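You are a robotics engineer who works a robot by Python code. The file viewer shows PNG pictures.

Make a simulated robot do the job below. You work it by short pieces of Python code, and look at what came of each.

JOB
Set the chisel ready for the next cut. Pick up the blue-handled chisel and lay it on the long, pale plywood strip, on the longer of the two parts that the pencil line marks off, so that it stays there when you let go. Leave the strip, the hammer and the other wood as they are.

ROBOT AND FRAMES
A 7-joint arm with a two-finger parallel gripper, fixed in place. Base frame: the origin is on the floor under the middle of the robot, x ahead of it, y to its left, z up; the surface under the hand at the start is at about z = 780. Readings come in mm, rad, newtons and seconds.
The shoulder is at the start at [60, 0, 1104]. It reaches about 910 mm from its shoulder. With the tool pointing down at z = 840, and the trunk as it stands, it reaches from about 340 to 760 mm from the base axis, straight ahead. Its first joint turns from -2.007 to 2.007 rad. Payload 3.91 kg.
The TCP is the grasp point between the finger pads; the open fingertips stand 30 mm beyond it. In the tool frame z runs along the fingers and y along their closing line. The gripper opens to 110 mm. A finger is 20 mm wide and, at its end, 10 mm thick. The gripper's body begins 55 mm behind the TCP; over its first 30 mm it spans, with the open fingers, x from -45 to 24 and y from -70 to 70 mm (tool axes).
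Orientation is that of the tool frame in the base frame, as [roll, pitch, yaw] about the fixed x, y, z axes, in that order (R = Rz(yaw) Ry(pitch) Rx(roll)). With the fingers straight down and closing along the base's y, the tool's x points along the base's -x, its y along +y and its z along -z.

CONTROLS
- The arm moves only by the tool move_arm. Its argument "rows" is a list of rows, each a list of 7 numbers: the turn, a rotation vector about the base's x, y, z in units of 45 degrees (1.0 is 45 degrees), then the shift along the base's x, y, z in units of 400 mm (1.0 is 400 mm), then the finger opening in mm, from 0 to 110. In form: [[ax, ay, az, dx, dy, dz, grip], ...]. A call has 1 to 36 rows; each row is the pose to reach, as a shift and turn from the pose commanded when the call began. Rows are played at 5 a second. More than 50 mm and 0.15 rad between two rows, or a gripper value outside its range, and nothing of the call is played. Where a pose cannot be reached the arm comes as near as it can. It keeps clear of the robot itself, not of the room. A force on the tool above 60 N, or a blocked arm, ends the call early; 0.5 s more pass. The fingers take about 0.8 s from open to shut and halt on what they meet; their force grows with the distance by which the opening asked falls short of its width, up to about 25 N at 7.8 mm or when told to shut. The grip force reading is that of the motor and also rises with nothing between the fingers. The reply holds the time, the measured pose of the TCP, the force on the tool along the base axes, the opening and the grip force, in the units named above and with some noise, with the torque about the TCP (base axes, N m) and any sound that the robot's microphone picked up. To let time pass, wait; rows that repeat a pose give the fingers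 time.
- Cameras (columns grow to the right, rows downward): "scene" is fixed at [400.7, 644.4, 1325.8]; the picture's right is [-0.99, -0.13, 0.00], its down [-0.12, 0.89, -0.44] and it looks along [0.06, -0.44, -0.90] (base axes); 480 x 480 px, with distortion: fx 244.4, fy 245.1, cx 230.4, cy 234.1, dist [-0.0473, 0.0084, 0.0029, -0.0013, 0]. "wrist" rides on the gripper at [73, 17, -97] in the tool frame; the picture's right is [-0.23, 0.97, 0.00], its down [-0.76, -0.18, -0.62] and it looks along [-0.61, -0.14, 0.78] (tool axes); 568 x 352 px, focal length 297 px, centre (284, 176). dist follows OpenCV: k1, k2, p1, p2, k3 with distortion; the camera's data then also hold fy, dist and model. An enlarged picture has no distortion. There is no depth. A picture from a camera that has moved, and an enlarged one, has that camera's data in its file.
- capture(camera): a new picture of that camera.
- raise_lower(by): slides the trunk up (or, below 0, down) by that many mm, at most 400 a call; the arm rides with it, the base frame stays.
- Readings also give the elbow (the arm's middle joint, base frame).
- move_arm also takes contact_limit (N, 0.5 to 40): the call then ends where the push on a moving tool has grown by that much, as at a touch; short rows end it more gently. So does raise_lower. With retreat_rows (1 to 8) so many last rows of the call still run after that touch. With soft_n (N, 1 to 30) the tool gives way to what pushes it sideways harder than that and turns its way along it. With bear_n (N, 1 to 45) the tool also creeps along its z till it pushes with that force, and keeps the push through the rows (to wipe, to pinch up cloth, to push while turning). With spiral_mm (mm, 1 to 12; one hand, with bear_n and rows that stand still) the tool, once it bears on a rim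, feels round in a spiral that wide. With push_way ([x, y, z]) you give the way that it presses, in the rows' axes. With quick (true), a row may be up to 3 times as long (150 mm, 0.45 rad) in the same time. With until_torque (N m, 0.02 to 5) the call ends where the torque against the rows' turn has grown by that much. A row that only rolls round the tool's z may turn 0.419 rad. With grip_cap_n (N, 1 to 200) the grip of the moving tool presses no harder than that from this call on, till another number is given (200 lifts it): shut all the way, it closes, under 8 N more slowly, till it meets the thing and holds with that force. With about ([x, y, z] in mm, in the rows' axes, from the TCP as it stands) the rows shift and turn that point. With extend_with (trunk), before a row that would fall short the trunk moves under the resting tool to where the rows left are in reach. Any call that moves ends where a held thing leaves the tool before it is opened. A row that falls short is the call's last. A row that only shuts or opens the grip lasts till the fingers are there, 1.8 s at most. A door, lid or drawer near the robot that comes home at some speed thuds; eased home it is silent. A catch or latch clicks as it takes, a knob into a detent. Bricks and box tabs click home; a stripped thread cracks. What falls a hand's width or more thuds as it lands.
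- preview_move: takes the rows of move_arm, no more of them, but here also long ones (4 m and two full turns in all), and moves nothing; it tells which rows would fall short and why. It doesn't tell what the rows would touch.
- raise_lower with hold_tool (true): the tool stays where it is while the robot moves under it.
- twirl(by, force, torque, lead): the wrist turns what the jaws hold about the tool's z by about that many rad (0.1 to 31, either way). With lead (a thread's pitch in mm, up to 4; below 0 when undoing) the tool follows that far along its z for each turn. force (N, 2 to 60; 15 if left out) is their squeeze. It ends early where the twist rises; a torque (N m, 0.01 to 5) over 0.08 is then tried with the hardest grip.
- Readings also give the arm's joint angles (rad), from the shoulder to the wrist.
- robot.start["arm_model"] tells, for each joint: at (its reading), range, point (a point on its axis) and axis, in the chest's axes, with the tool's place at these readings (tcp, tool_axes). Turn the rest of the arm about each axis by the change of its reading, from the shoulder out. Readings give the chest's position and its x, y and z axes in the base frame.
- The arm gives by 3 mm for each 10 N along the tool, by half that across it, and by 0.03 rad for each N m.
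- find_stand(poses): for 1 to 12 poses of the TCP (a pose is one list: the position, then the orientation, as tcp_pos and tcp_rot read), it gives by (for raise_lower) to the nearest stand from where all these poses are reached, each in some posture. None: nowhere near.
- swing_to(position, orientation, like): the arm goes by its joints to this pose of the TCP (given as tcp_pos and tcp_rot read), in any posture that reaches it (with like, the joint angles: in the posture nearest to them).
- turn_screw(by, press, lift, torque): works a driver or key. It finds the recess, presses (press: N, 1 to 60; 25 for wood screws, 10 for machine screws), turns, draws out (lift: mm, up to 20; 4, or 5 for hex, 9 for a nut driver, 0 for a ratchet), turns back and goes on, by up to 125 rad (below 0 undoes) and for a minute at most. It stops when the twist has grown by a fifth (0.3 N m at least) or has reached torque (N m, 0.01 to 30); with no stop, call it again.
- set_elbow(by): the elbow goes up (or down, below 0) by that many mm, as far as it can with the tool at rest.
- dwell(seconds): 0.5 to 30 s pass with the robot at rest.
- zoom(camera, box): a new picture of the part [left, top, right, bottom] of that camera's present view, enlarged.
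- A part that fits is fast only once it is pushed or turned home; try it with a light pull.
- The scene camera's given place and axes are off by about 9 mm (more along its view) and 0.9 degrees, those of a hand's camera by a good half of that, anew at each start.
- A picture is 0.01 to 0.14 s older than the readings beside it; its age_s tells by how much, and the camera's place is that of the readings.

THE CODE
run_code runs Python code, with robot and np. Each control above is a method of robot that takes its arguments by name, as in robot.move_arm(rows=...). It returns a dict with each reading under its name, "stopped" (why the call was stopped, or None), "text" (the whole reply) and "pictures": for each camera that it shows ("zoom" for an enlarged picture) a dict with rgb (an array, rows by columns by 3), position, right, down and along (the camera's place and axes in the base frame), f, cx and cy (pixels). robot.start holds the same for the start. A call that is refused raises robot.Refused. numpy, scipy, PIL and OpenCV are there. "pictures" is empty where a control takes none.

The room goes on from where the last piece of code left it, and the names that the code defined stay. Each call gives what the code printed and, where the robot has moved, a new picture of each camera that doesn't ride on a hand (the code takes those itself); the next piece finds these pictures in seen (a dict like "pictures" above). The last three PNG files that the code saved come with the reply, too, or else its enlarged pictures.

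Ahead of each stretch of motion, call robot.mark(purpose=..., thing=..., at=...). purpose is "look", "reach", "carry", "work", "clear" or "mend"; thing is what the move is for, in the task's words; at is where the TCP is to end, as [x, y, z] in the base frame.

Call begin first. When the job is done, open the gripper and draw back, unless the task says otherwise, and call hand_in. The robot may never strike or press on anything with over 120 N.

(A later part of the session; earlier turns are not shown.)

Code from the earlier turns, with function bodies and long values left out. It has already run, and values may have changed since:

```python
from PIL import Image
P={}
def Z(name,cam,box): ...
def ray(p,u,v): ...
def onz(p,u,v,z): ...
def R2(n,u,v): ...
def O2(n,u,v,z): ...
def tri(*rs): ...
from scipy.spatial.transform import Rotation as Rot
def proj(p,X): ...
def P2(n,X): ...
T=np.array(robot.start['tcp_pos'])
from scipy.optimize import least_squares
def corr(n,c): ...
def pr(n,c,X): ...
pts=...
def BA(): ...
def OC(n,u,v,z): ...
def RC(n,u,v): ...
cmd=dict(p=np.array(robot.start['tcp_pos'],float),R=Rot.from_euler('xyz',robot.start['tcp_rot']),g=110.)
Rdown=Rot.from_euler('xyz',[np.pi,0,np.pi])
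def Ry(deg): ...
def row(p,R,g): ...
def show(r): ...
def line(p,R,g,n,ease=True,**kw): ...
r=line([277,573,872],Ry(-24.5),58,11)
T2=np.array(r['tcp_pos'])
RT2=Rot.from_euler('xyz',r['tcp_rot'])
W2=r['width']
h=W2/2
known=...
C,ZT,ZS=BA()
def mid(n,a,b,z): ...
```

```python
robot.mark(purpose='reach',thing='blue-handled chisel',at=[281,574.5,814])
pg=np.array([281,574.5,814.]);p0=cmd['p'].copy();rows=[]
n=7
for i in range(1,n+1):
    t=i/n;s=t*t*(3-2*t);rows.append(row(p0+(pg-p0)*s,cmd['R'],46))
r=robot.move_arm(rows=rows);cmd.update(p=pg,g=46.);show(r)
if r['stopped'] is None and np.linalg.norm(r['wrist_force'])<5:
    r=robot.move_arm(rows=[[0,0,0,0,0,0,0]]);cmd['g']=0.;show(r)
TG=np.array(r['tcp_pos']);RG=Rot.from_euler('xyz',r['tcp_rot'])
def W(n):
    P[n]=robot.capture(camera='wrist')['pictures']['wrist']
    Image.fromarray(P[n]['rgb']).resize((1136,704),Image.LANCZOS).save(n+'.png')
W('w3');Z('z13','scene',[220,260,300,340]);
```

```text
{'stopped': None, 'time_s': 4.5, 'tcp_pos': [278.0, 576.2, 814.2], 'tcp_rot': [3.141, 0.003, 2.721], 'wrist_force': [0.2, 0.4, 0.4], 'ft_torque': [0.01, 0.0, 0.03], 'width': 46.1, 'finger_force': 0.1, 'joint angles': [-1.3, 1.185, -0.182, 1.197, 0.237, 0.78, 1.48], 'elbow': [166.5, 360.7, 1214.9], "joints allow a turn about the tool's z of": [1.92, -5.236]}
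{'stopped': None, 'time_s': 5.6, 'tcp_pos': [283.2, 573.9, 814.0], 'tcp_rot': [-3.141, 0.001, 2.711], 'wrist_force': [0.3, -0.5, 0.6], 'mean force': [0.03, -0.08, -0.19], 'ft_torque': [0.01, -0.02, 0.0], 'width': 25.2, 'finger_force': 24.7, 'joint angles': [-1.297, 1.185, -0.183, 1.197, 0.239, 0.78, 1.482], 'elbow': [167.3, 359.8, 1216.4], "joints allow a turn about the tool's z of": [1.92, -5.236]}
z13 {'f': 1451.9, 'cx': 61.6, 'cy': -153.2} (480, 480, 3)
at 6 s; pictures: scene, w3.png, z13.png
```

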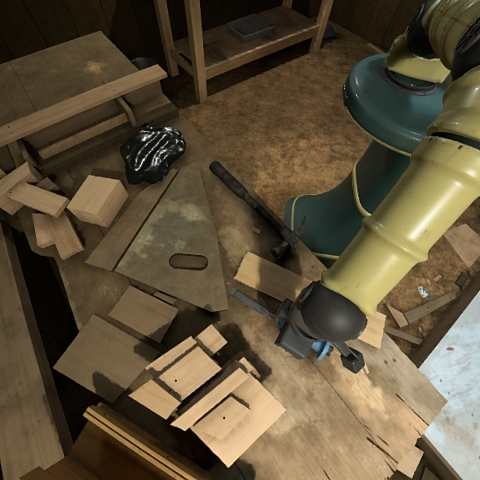

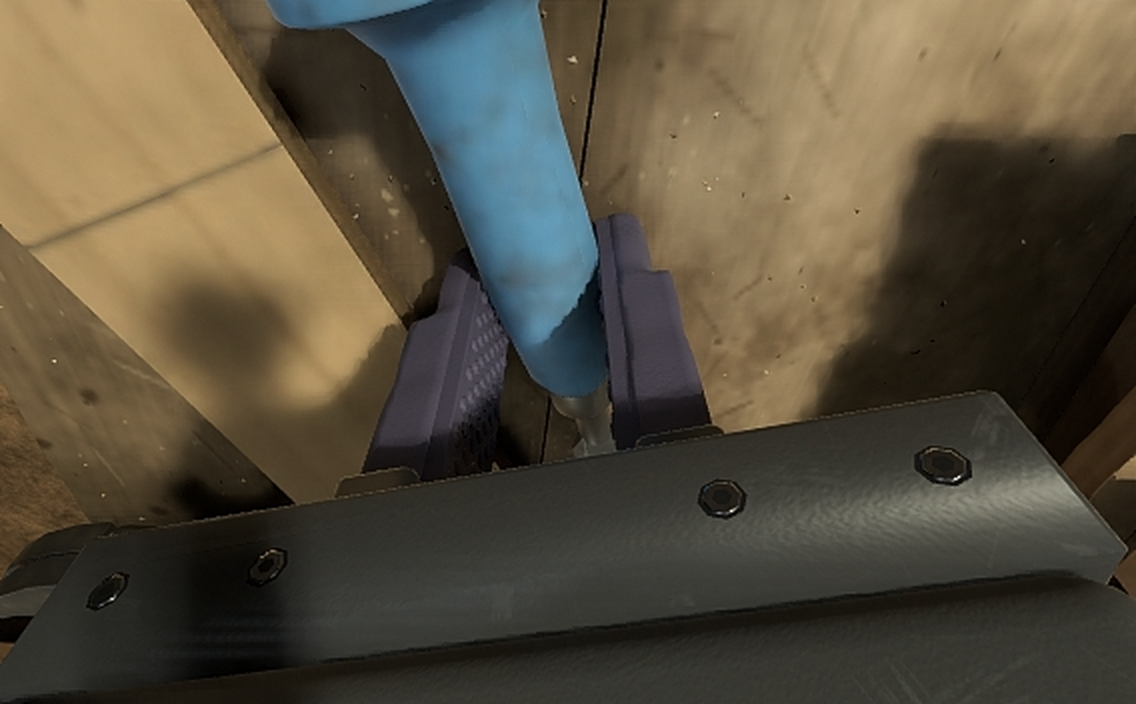

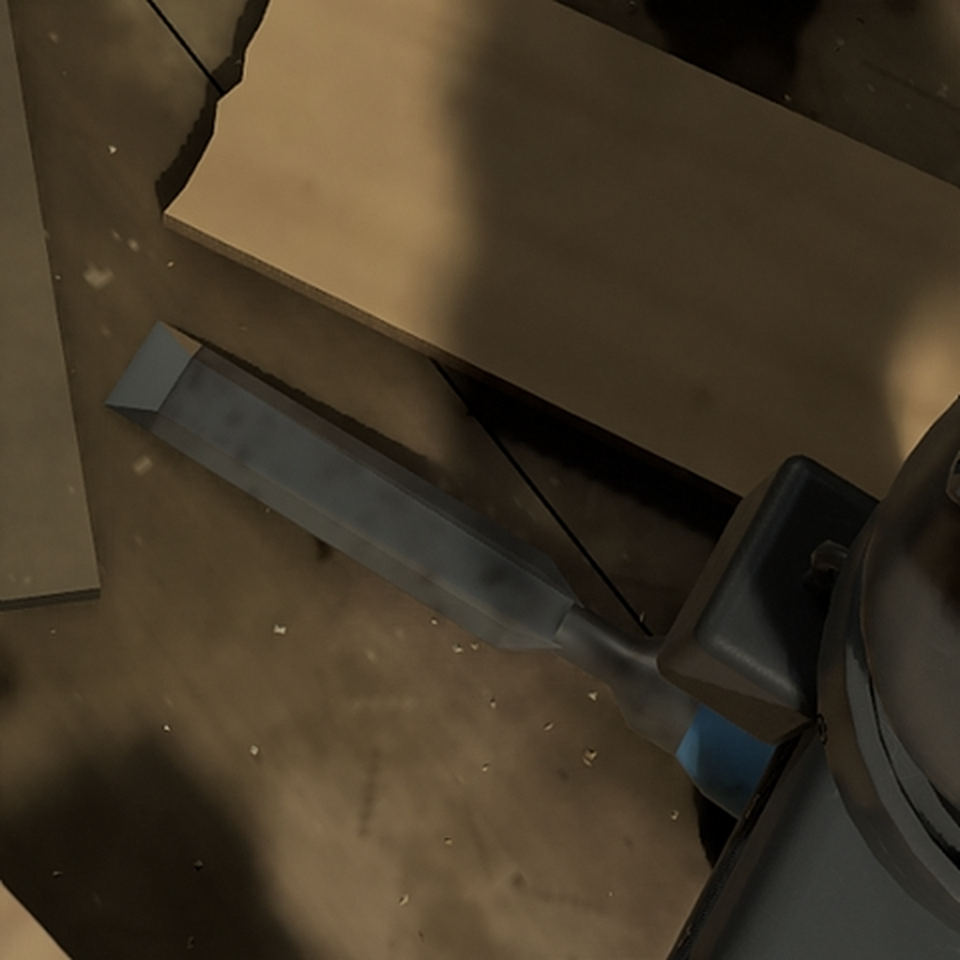

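```python
l1=OC('z6',211,169,ZS);l2=OC('z6',101,516,ZS);a=OC('z5',328,255,ZS);b=OC('z3',163,212,ZS)
L0=(l1+l2)/2;U=(a+b)/2-L0;LL=np.linalg.norm(U);U/=LL;V=np.array([-U[1],U[0],0]);ang=np.degrees(np.arctan2(U[1],U[0]))
def S(X): X=np.array(X)-L0;return np.array([X@U,X@V,X[2]]).round(1)
print(L0,LL,ang,'board edge',S(OC('z5',99,948,790)),S(OC('z5',1,322,790)))
pp=L0+U*81;pp[2]=831
Rp=Rot.from_rotvec(V*np.radians(1.0))*Ry(ang)
robot.mark(purpose='carry',thing='blue-handled chisel',at=[float(pp[0]),float(pp[1]),822.5])
p0=cmd['p'].copy();rv=(Rp*cmd['R'].inv()).as_rotvec()
prof=[(0,817),(0,825),(0,836),(.04,846),(.16,853),(.36,856),(.6,856),(.81,853),(.95,847),(1,840),(1,834),(1,831)]
rows=[]
for s,z in prof:
    p=p0+(pp-p0)*s;p[2]=z;rows.append(row(p,Rot.from_rotvec(rv*s)*cmd['R'],0))
r=robot.move_arm(rows=rows);cmd.update(p=pp.copy(),R=Rp);show(r);print(S(r['tcp_pos']))
W('w4');Z('z14','scene',[220,230,300,310]);Z('z15','scene',[220,220,400,400]);
```

```text
[212.5 515.2 787.6] 200.40973653991966 -18.547958103422676 board edge [180.4 103.8   2.4] [251.2   6.3   2.4]
{'stopped': None, 'time_s': 8.4, 'tcp_pos': [289.2, 490.9, 831.6], 'tcp_rot': [3.141, -0.015, 2.817], 'wrist_force': [0.4, -1.4, 0.5], 'ft_torque': [0.01, -0.03, 0.0], 'width': 25.2, 'finger_force': 25.1, 'joint angles': [-1.204, 1.0, -0.119, 1.599, 0.22, 0.559, 1.278], 'elbow': [184.2, 324.7, 1282.4], "joints allow a turn about the tool's z of": [2.269, -5.236]}
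[80.4  1.4 44. ]
z14 {'f': 1456.8, 'cx': 61.8, 'cy': 25.5} (480, 480, 3)
z15 {'f': 628.1, 'cx': 26.5, 'cy': 39.1} (480, 480, 3)
at 8 s; pictures: scene, w4.png, z14.png, z15.png
```

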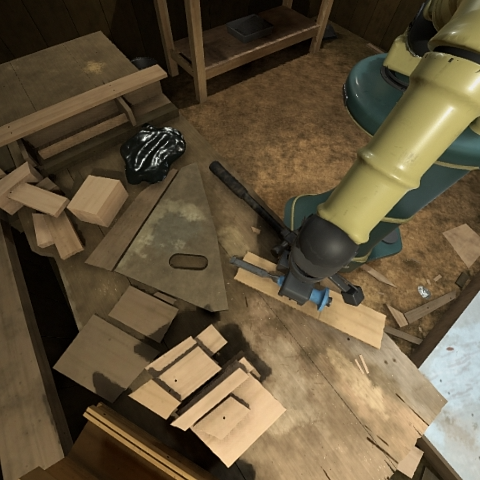

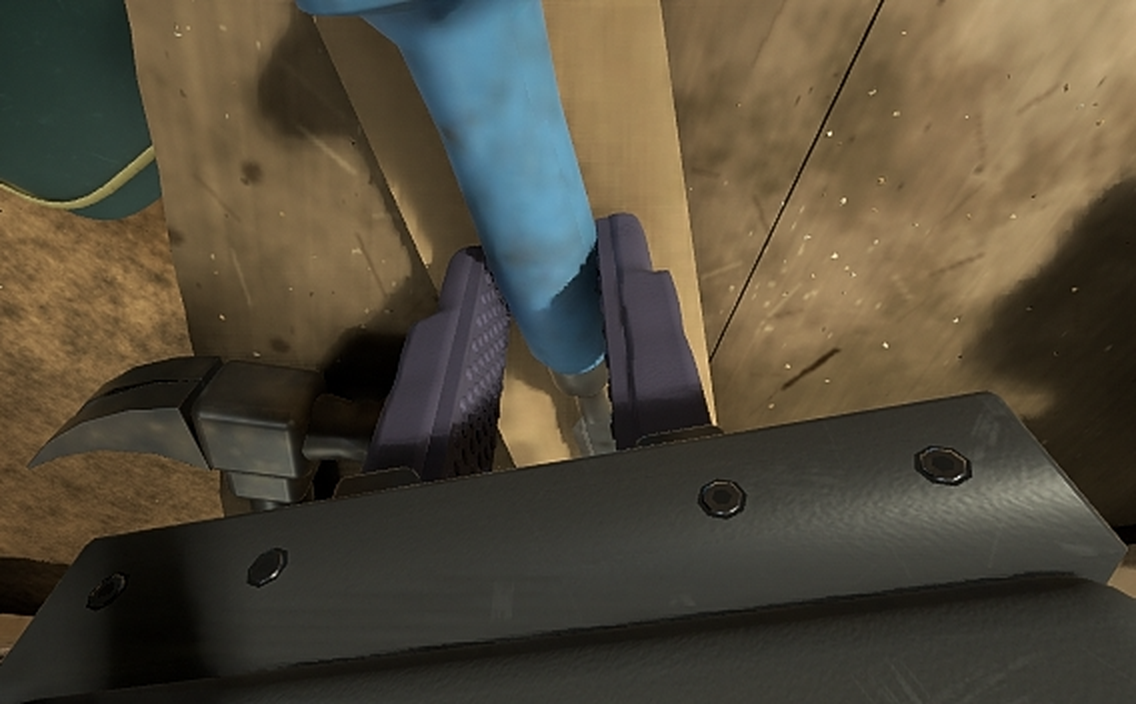

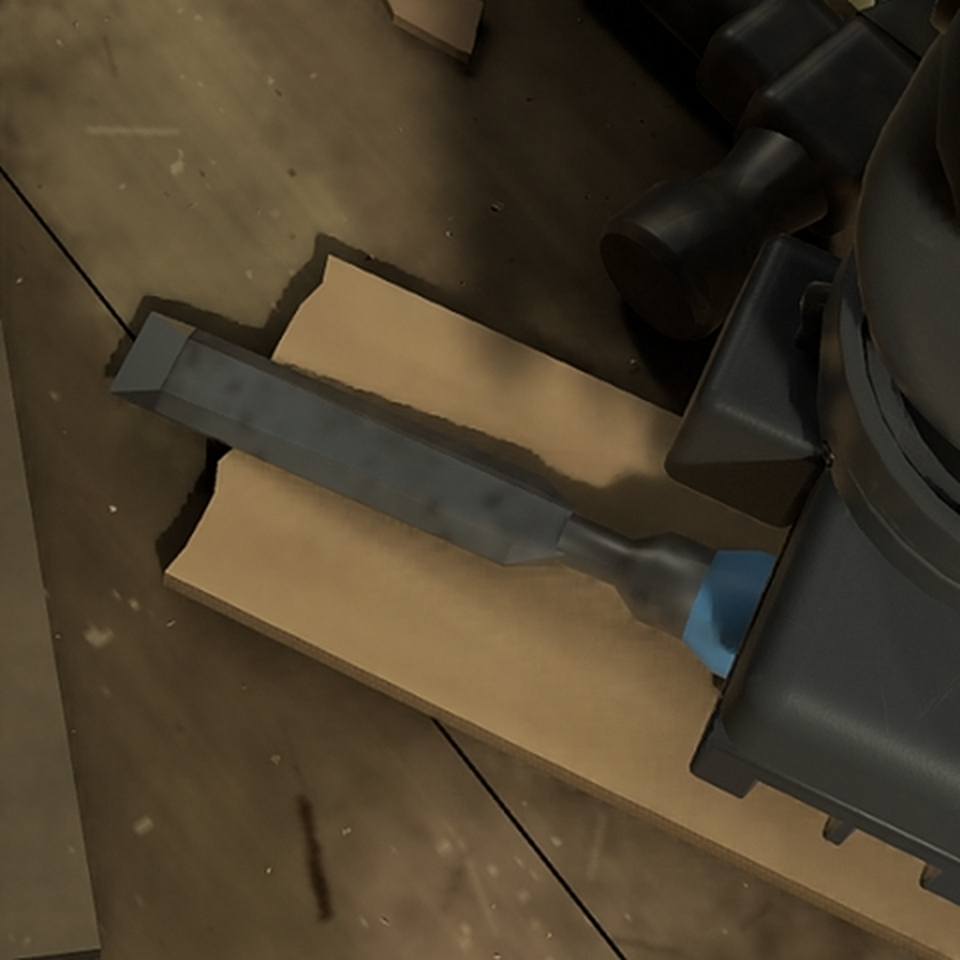

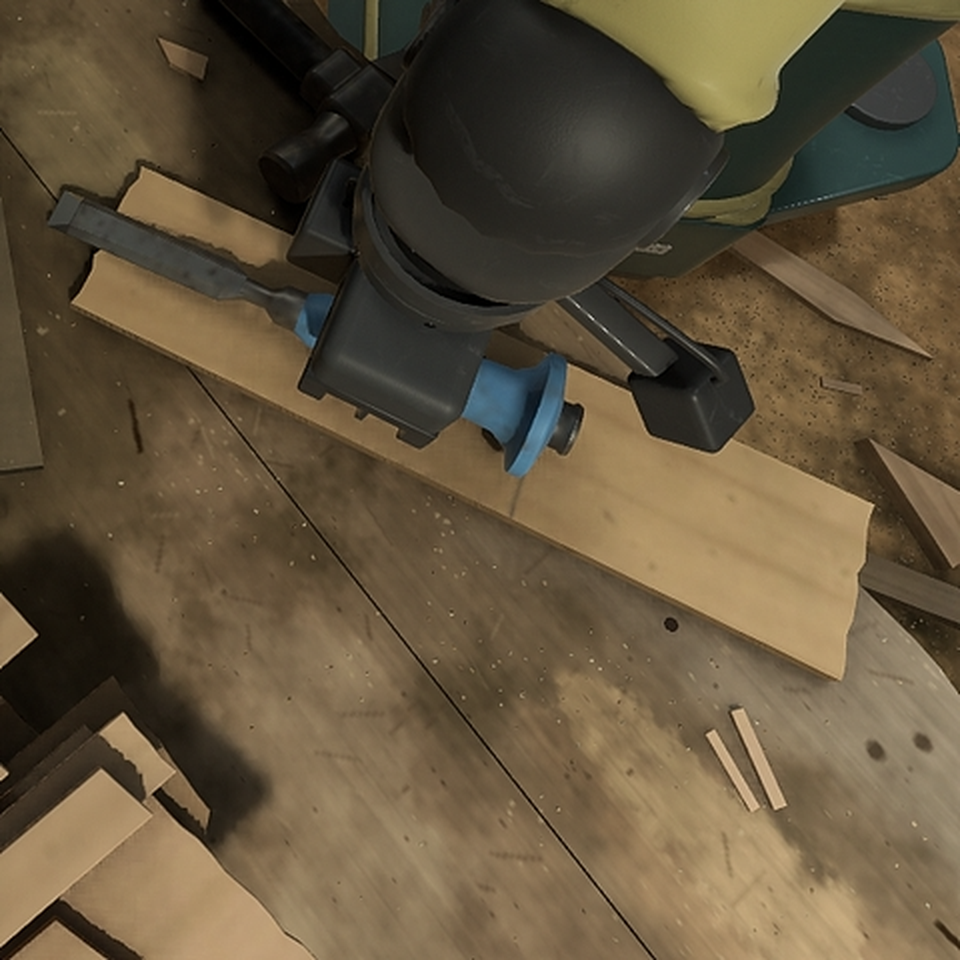

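```python
T4=np.array(r['tcp_pos']);R4=Rot.from_euler('xyz',r['tcp_rot'])
im=np.concatenate([P['w3']['rgb'][0:240,120:380],P['w4']['rgb'][0:240,120:380]],1)
Image.fromarray(im).resize((1560,720),Image.LANCZOS).save('cmp.png')
Z('z16','wrist',[200,120,380,232]);Z('z17','scene',[285,265,345,325]);
for n in('w3','w4'):
    I=P[n]['rgb'].astype(int);m=(I[...,2]>I[...,0]*1.35+4)&(I[...,1]>I[...,0]*1.2+2)
    print(n,[(y,np.where(m[y])[0].min(),np.where(m[y])[0].max()) for y in range(10,200,20) if m[y].sum()>5])
for z in (786,790,794): print(z,S(OC('z14',153,312,z)),S(OC('z14',110,392,z)))
```

```text
z16 {'f': 932.0, 'cx': 265.1, 'cy': 176.0} (352, 568, 3)
z17 {'f': 1902.6, 'cx': -426.7, 'cy': -237.6} (480, 480, 3)
w3 [(10, np.int64(141), np.int64(268)), (30, np.int64(194), np.int64(272)), (50, np.int64(204), np.int64(276)), (70, np.int64(215), np.int64(282)), (90, np.int64(222), np.int64(289)), (110, np.int64(231), np.int64(293)), (130, np.int64(239), np.int64(299)), (150, np.int64(244), np.int64(298)), (170, np.int64(257), np.int64(301)), (190, np.int64(270), np.int64(300))]
w4 [(10, np.int64(186), np.int64(270)), (30, np.int64(204), np.int64(274)), (50, np.int64(213), np.int64(278)), (70, np.int64(228), np.int64(284)), (90, np.int64(230), np.int64(289)), (110, np.int64(238), np.int64(295)), (130, np.int64(245), np.int64(297)), (150, np.int64(253), np.int64(298)), (170, np.int64(264), np.int64(301))]
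786 [226.1 -10.3  -1.6] [226.2   8.4  -1.6]
790 [225.5  -8.9   2.4] [225.5   9.6   2.4]
794 [224.9  -7.6   6.4] [224.9  10.9   6.4]
at 8 s; pictures: cmp.png, z16.png, z17.png
```

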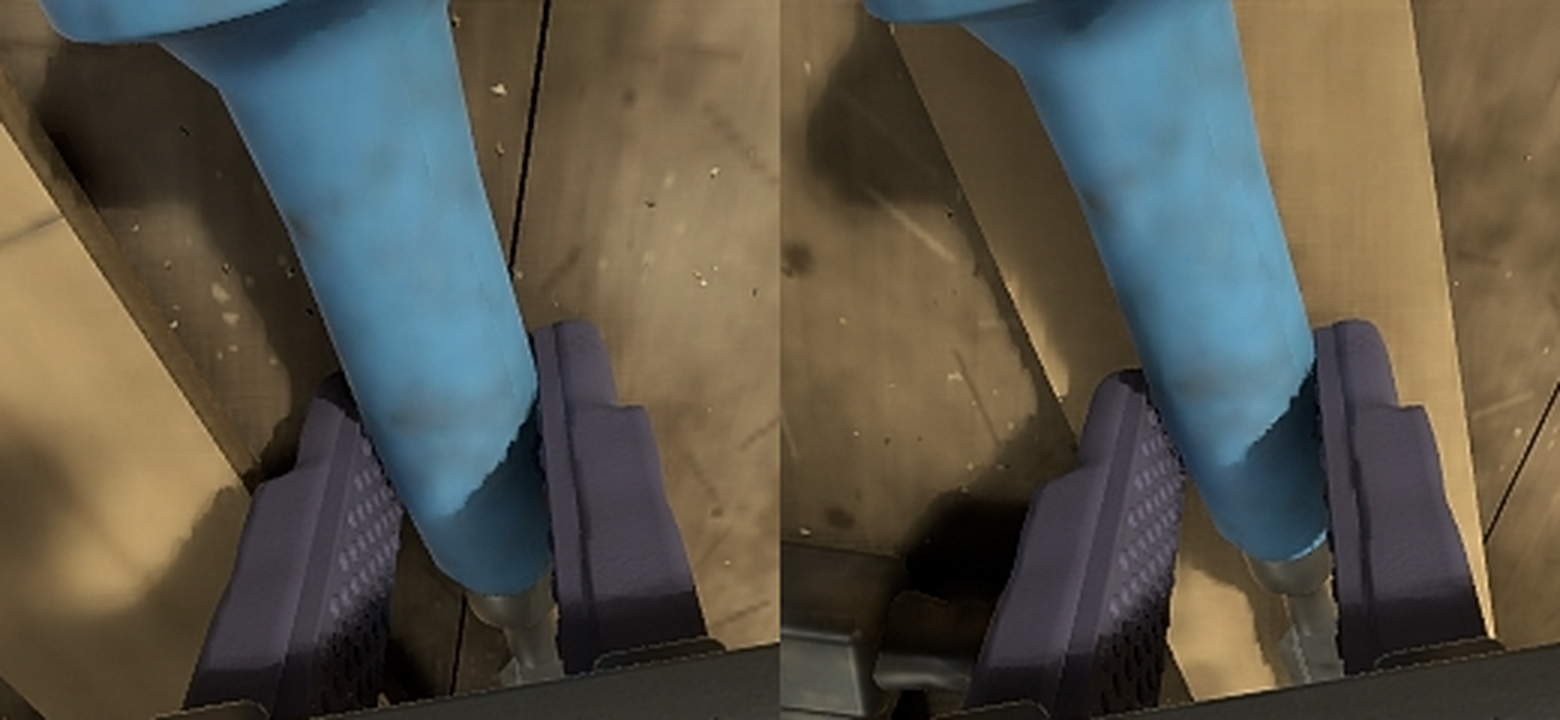

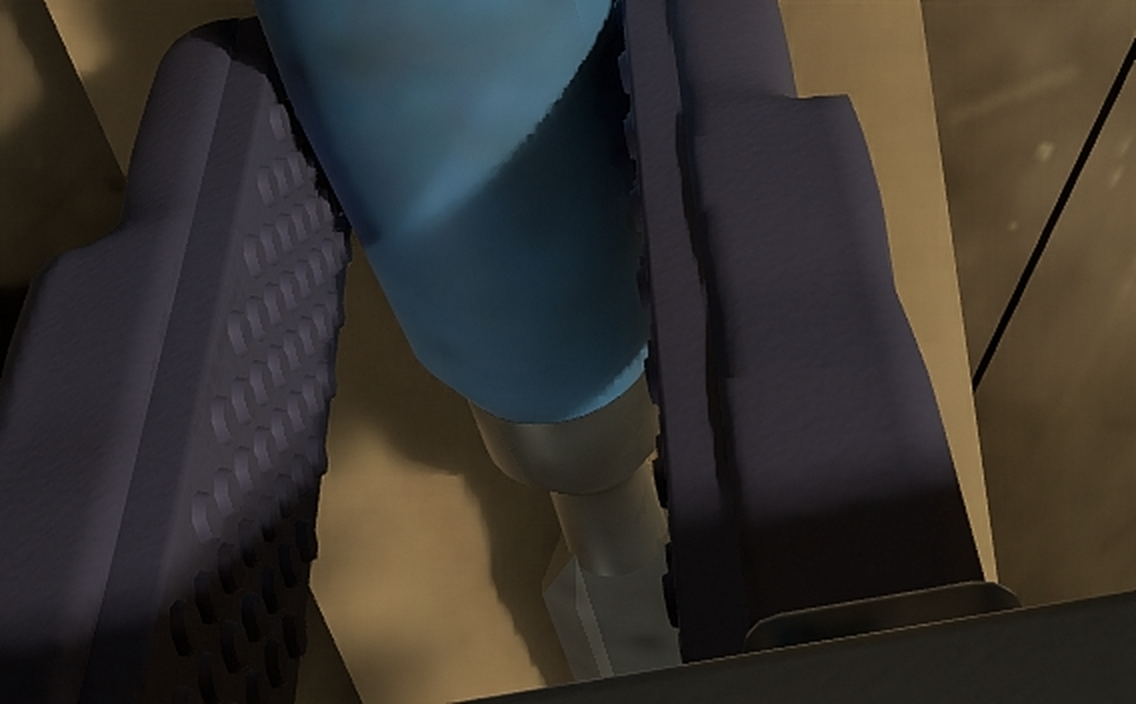

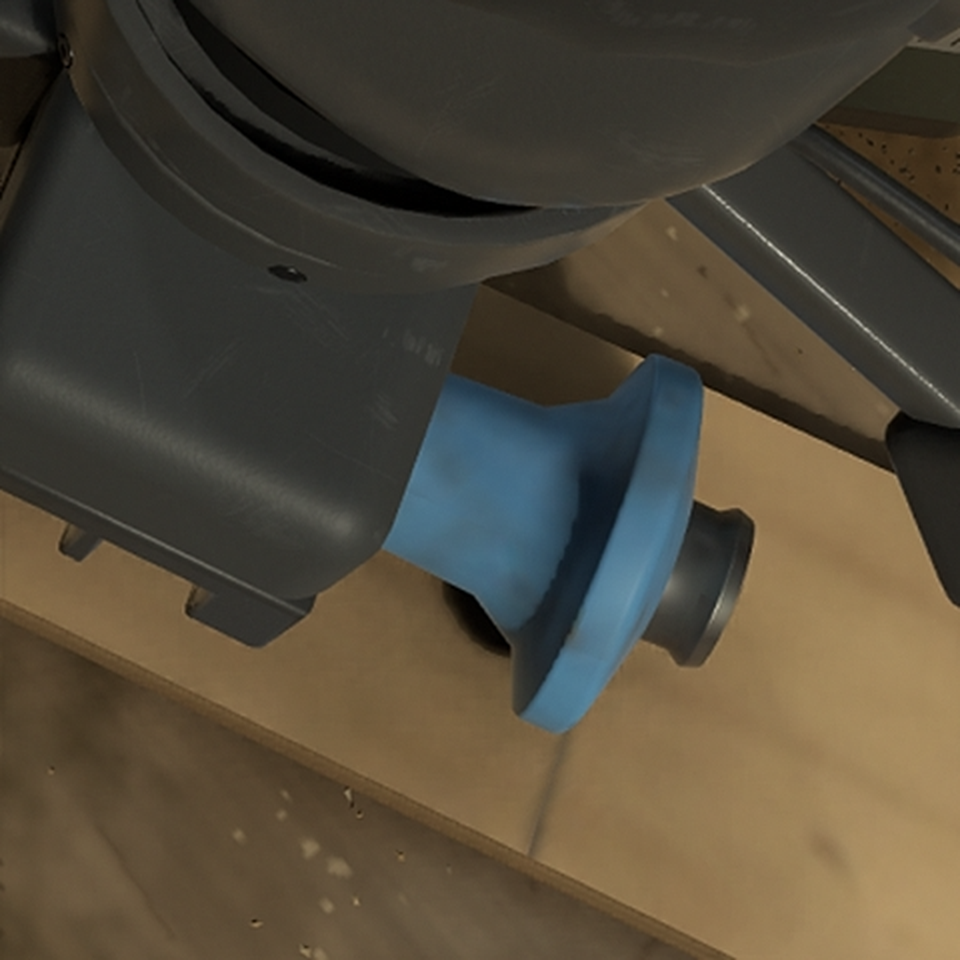

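```python
def tool_ray(n,u,v,Tt,Rt):
    o,d=ray(corr(n,C),u,v);return Rt.inv().apply(o-Tt),Rt.inv().apply(d)
def cm(u,v): return 120+((u%780)+.5)/3-.5,(v+.5)/3-.5
for nm,a3,a4,x in [('front rim',(500,597),(1290,562),-28),('smudge',(425,418),(1215,385),3)]:
    for n,a_,Tt,Rt in(('w3',a3,TG,RG),('w4',a4,T4,R4)):
        o,d=tool_ray(n,*cm(*a_),Tt,Rt);print(nm,n,(o+d*(x-o[0])/d[0]).round(1))
# silhouette planes of handle
for n,Ls,Rs,Tt,Rt in(('w3',[(290,235),(345,372)],[(487,215),(530,365)],TG,RG),('w4',[(1085,205),(1145,368)],[(1272,200),(1312,345)],T4,R4)):
    o=tool_ray(n,0,0,Tt,Rt)[0]
    ns=[]
    for E,sg in((Ls,1),(Rs,-1)):
        nn=np.cross(*[tool_ray(n,*cm(*e),Tt,Rt)[1] for e in E]);nn/=np.linalg.norm(nn);nn*=np.sign(nn[1])*sg;ns.append(nn)
    A=np.array(ns+[[1,0,0]]);print(n,np.linalg.solve(A,[ns[0]@o+13,ns[1]@o+13,20]).round(1))
for z in(813.6,817,821):
    f1,f2=OC('z17',678,361,z),OC('z17',538,724,z);print(z,S(f1),S(f2),S((f1+f2)/2),np.linalg.norm(f1-f2))
W('w5')
print(np.abs(P['w5']['rgb'].astype(int)-P['w4']['rgb']).mean())
c=robot.capture(camera='wrist');print(c['text'])
```

```text
front rim w3 [-28.   -0.9  11.3]
front rim w4 [-28.   -0.8  18.6]
smudge w3 [ 3.  -5.6 21.8]
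smudge w4 [ 3.  -6.1 30.3]
w3 [20.  -0.8 19.3]
w4 [20.  -2.3 28.5]
813.6 [  8.4 -27.8  26. ] [10.9 26.6 26. ] [ 9.6 -0.6 26. ] 54.48605326136223
817 [  9.3 -26.4  29.4] [11.7 27.7 29.4] [10.5  0.6 29.4] 54.13409276971404
821 [ 10.4 -24.9  33.4] [12.8 28.9 33.4] [11.6  2.  33.4] 53.81821253070376
6.692518272513871
taken
at 8 s; pictures: w5.png
```

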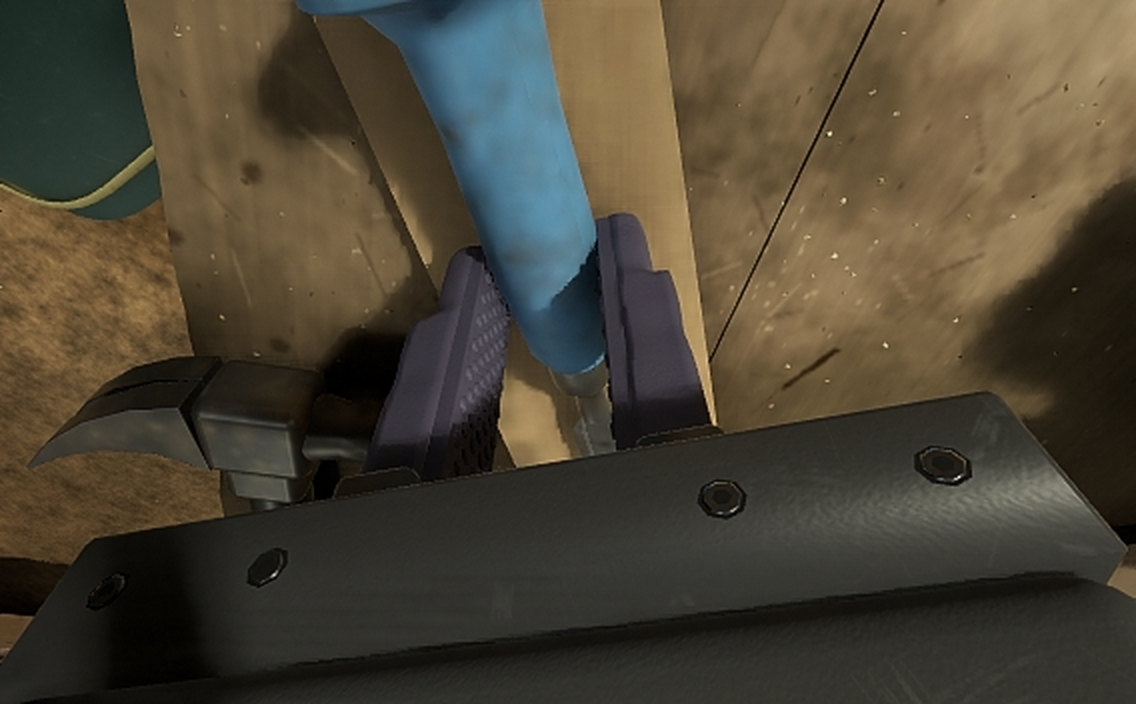

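```python
robot.mark(purpose='carry',thing='blue-handled chisel',at=[float(pp[0]),float(pp[1]),828.5])
r=robot.move_arm(rows=[[0,0,0,0,0,-d/400,0] for d in (1,2,2.5)],contact_limit=3);show(r);print(S(r['tcp_pos']))
W('w6');Z('z18','scene',[220,230,300,310]);Z('z19','scene',[285,265,345,325]);
```

```text
{'stopped': None, 'time_s': 9.3, 'tcp_pos': [289.2, 488.7, 830.8], 'tcp_rot': [-3.141, -0.015, 2.817], 'wrist_force': [-0.2, -0.7, 0.9], 'ft_torque': [-0.02, 0.01, -0.01], 'width': 25.2, 'finger_force': 25.5, 'joint angles': [-1.204, 1.004, -0.119, 1.597, 0.22, 0.557, 1.278], 'elbow': [188.8, 323.3, 1283.0], "joints allow a turn about the tool's z of": [2.269, -5.236]}
[81.1 -0.7 43.2]
z18 {'f': 1456.8, 'cx': 61.8, 'cy': 25.5} (480, 480, 3)
z19 {'f': 1902.6, 'cx': -426.7, 'cy': -237.6} (480, 480, 3)
at 9 s; pictures: scene, w6.png, z18.png, z19.png
```

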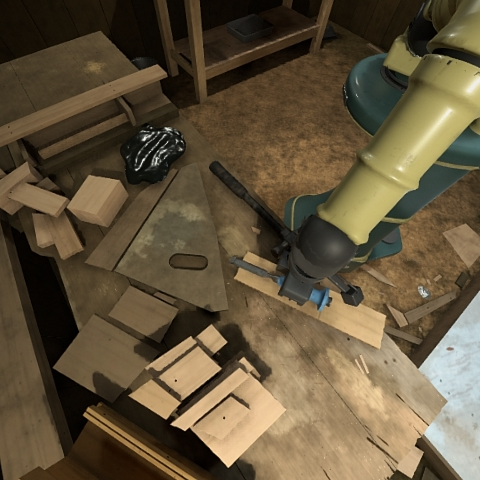

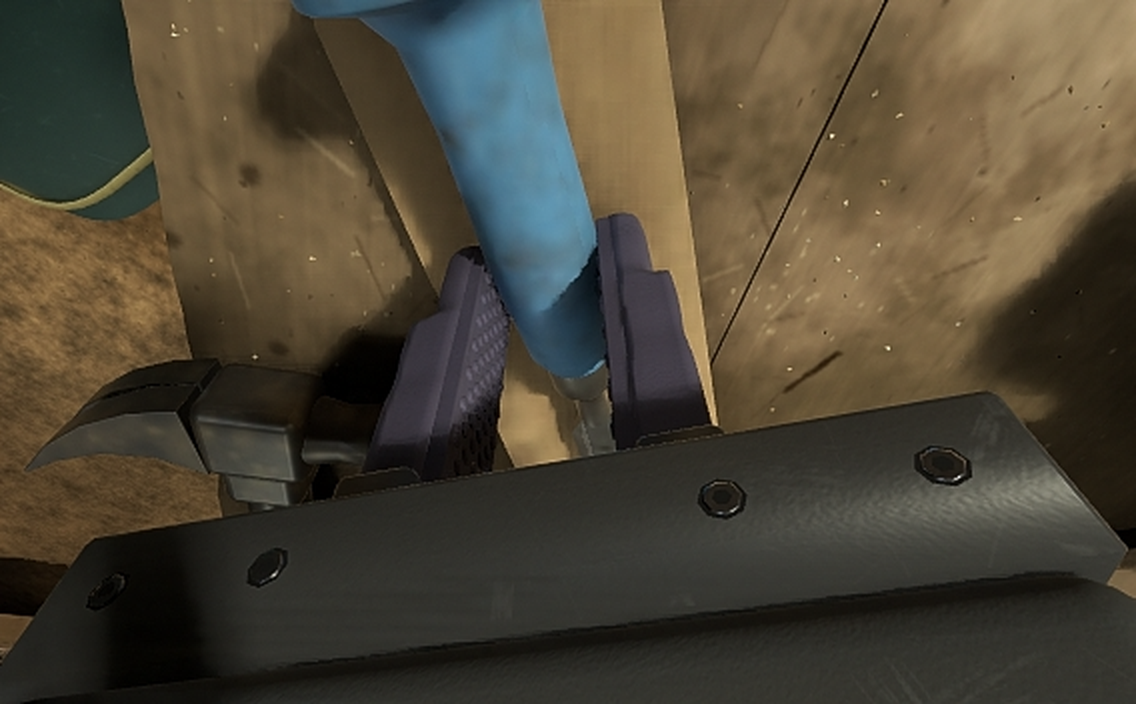

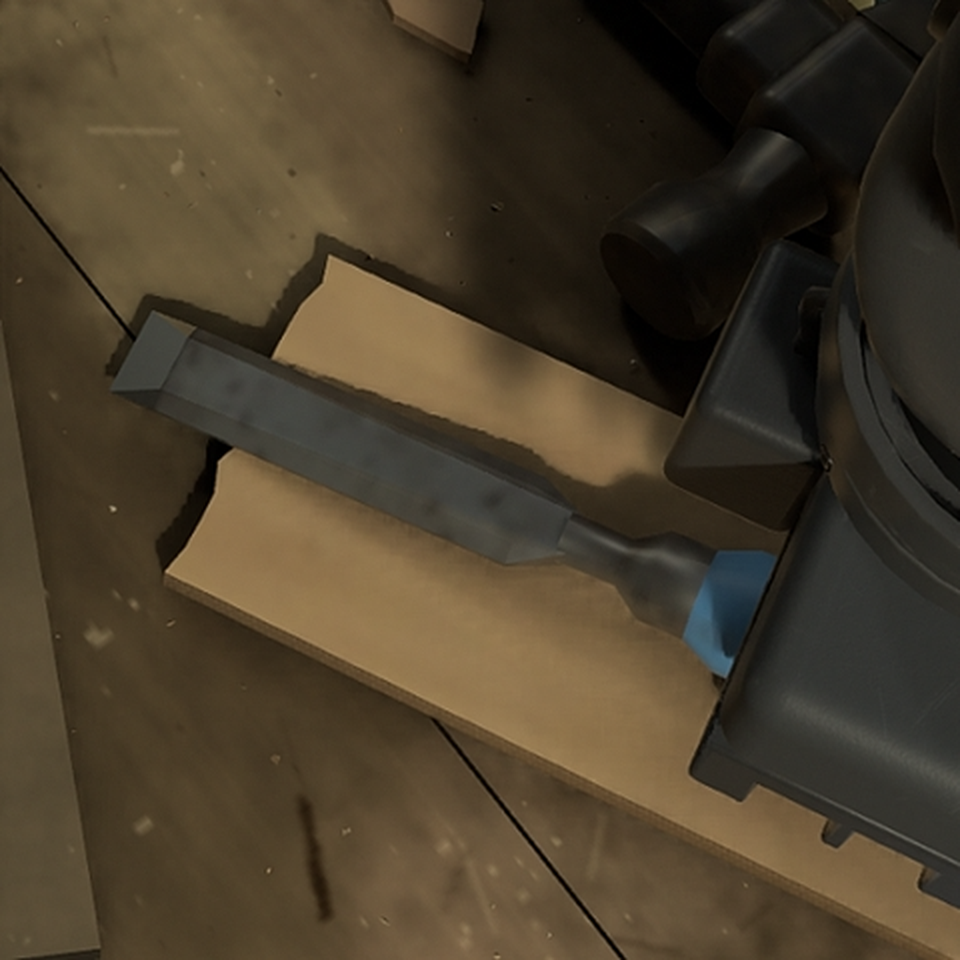

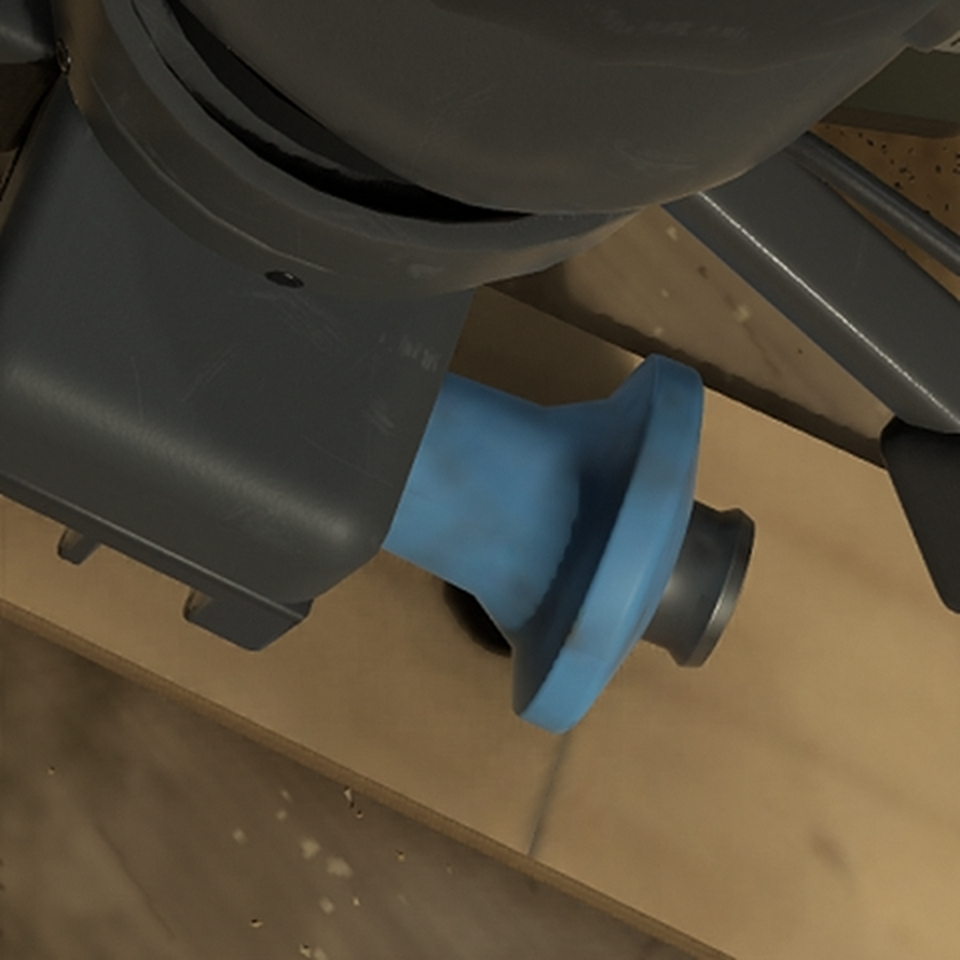

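```python
cmd['p']=cmd['p']+[0,0,-2.5]
robot.mark(purpose='clear',thing='blue-handled chisel',at=[float(pp[0]),float(pp[1]-45),965])
rows=[[0,0,0,0,dy/400,dz/400,g] for dy,dz,g in[(0,0,30),(0,0,44),(0,4,58),(0,16,70),(0,36,84),(-6,62,98),(-18,90,110),(-32,114,110),(-42,130,110),(-45,136.5,110)]]
r=robot.move_arm(rows=rows);show(r);print(r['text'])
W('w7');Z('z20','scene',[225,235,345,355]);Z('z21','wrist',[230,90,430,214]);
```

```text
{'stopped': None, 'time_s': 13.2, 'tcp_pos': [287.8, 444.8, 965.7], 'tcp_rot': [-3.141, -0.017, 2.817], 'wrist_force': [1.2, -0.7, -0.5], 'ft_torque': [-0.01, -0.03, -0.02], 'width': 109.7, 'finger_force': 0.0, 'joint angles': [-1.203, 0.679, -0.161, 1.772, 0.182, 0.71, 1.264], 'elbow': [163.6, 251.1, 1385.7], "joints allow a turn about the tool's z of": [2.443, -5.236]}
time_s: 13.2
tcp_pos: [287.8, 444.8, 965.7]
tcp_rot: [-3.141, -0.017, 2.817]
wrist_force: [1.2, -0.7, -0.5]
ft_torque: [-0.01, -0.03, -0.02]
width: 109.7
finger_force: 0.0
joint angles: [-1.203, 0.679, -0.161, 1.772, 0.182, 0.71, 1.264]
elbow: [163.6, 251.1, 1385.7]
joints allow a turn about the tool's z of: [2.443, -5.236]
trunk travel left (down, up): [-689.0, 301.0]
chest position: [1.5, -0.1, 1104.6]
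chest axes: [[1.0, -0.0002, -0.0002], [0.0002, 1.0, -0.0001], [0.0002, 0.0001, 1.0]]
z20 {'f': 958.3, 'cx': 21.1, 'cy': -1.7} (480, 480, 3)
z21 {'f': 841.8, 'cx': 153.4, 'cy': 244.1} (352, 568, 3)
at 13 s; pictures: scene, w7.png, z20.png, z21.png
```

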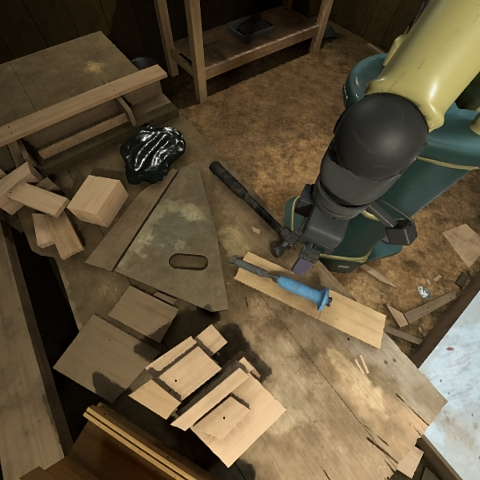

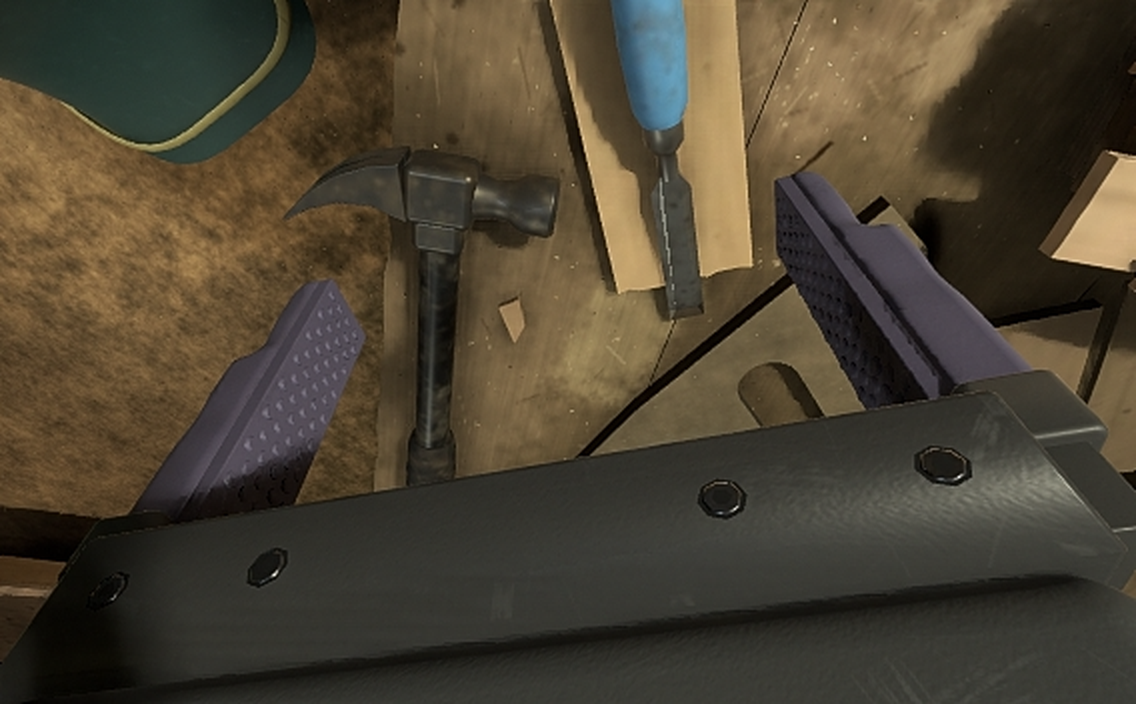

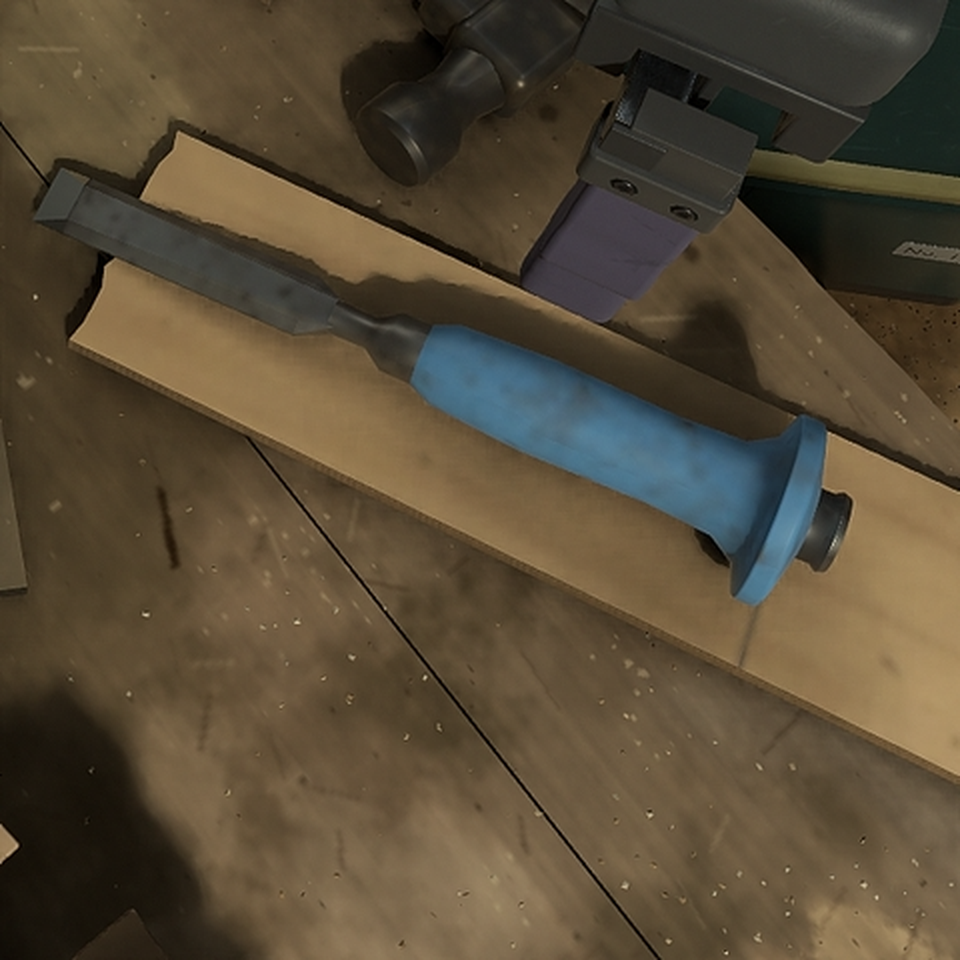

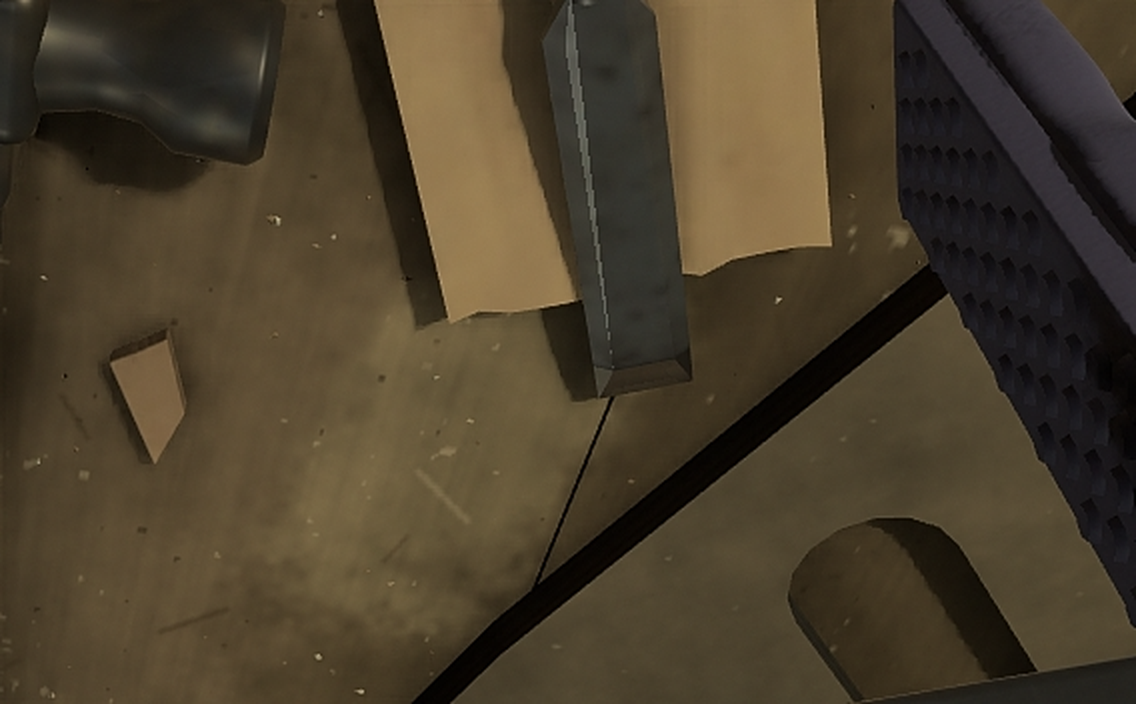

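```python
import cv2
Z('z22','scene',[220,230,300,310]);Z('z23','scene',[285,265,345,325]);Z('z24','scene',[310,275,390,355])
def shift(a,b,u,v,h=28):
    A=P[a]['rgb'][v-h:v+h,u-h:u+h];B=P[b]['rgb'][v-h-15:v+h+15,u-h-15:u+h+15]
    _,m,_,l=cv2.minMaxLoc(cv2.matchTemplate(B,A,cv2.TM_CCOEFF_NORMED));return l[0]-15,l[1]-15,round(m,2)
print('tip',shift('z18','z22',75,180),'collar',shift('z19','z23',340,300))
print('strip',shift('z5','z22',85,285),shift('z6','z24',417,435),'hammer',shift('z5','z22',330,140))
print('tip corners',S(tri(RC('z22',153,312),RC('z21',599,398))[0]),S(tri(RC('z22',110,392),RC('z21',692,380))[0]))
```

```text
z22 {'f': 1456.8, 'cx': 61.8, 'cy': 25.5} (480, 480, 3)
z23 {'f': 1902.6, 'cx': -426.7, 'cy': -237.6} (480, 480, 3)
z24 {'f': 1392.8, 'cx': -457.0, 'cy': -228.5} (480, 480, 3)
tip (0, 0, 1.0) collar (0, 0, 1.0)
strip (0, 0, 1.0) (0, 0, 1.0) hammer (0, 0, 1.0)
tip corners [225.8  -9.7  -0.5] [225.9   8.9  -0.6]
at 13 s; pictures: z22.png, z23.png, z24.png
```

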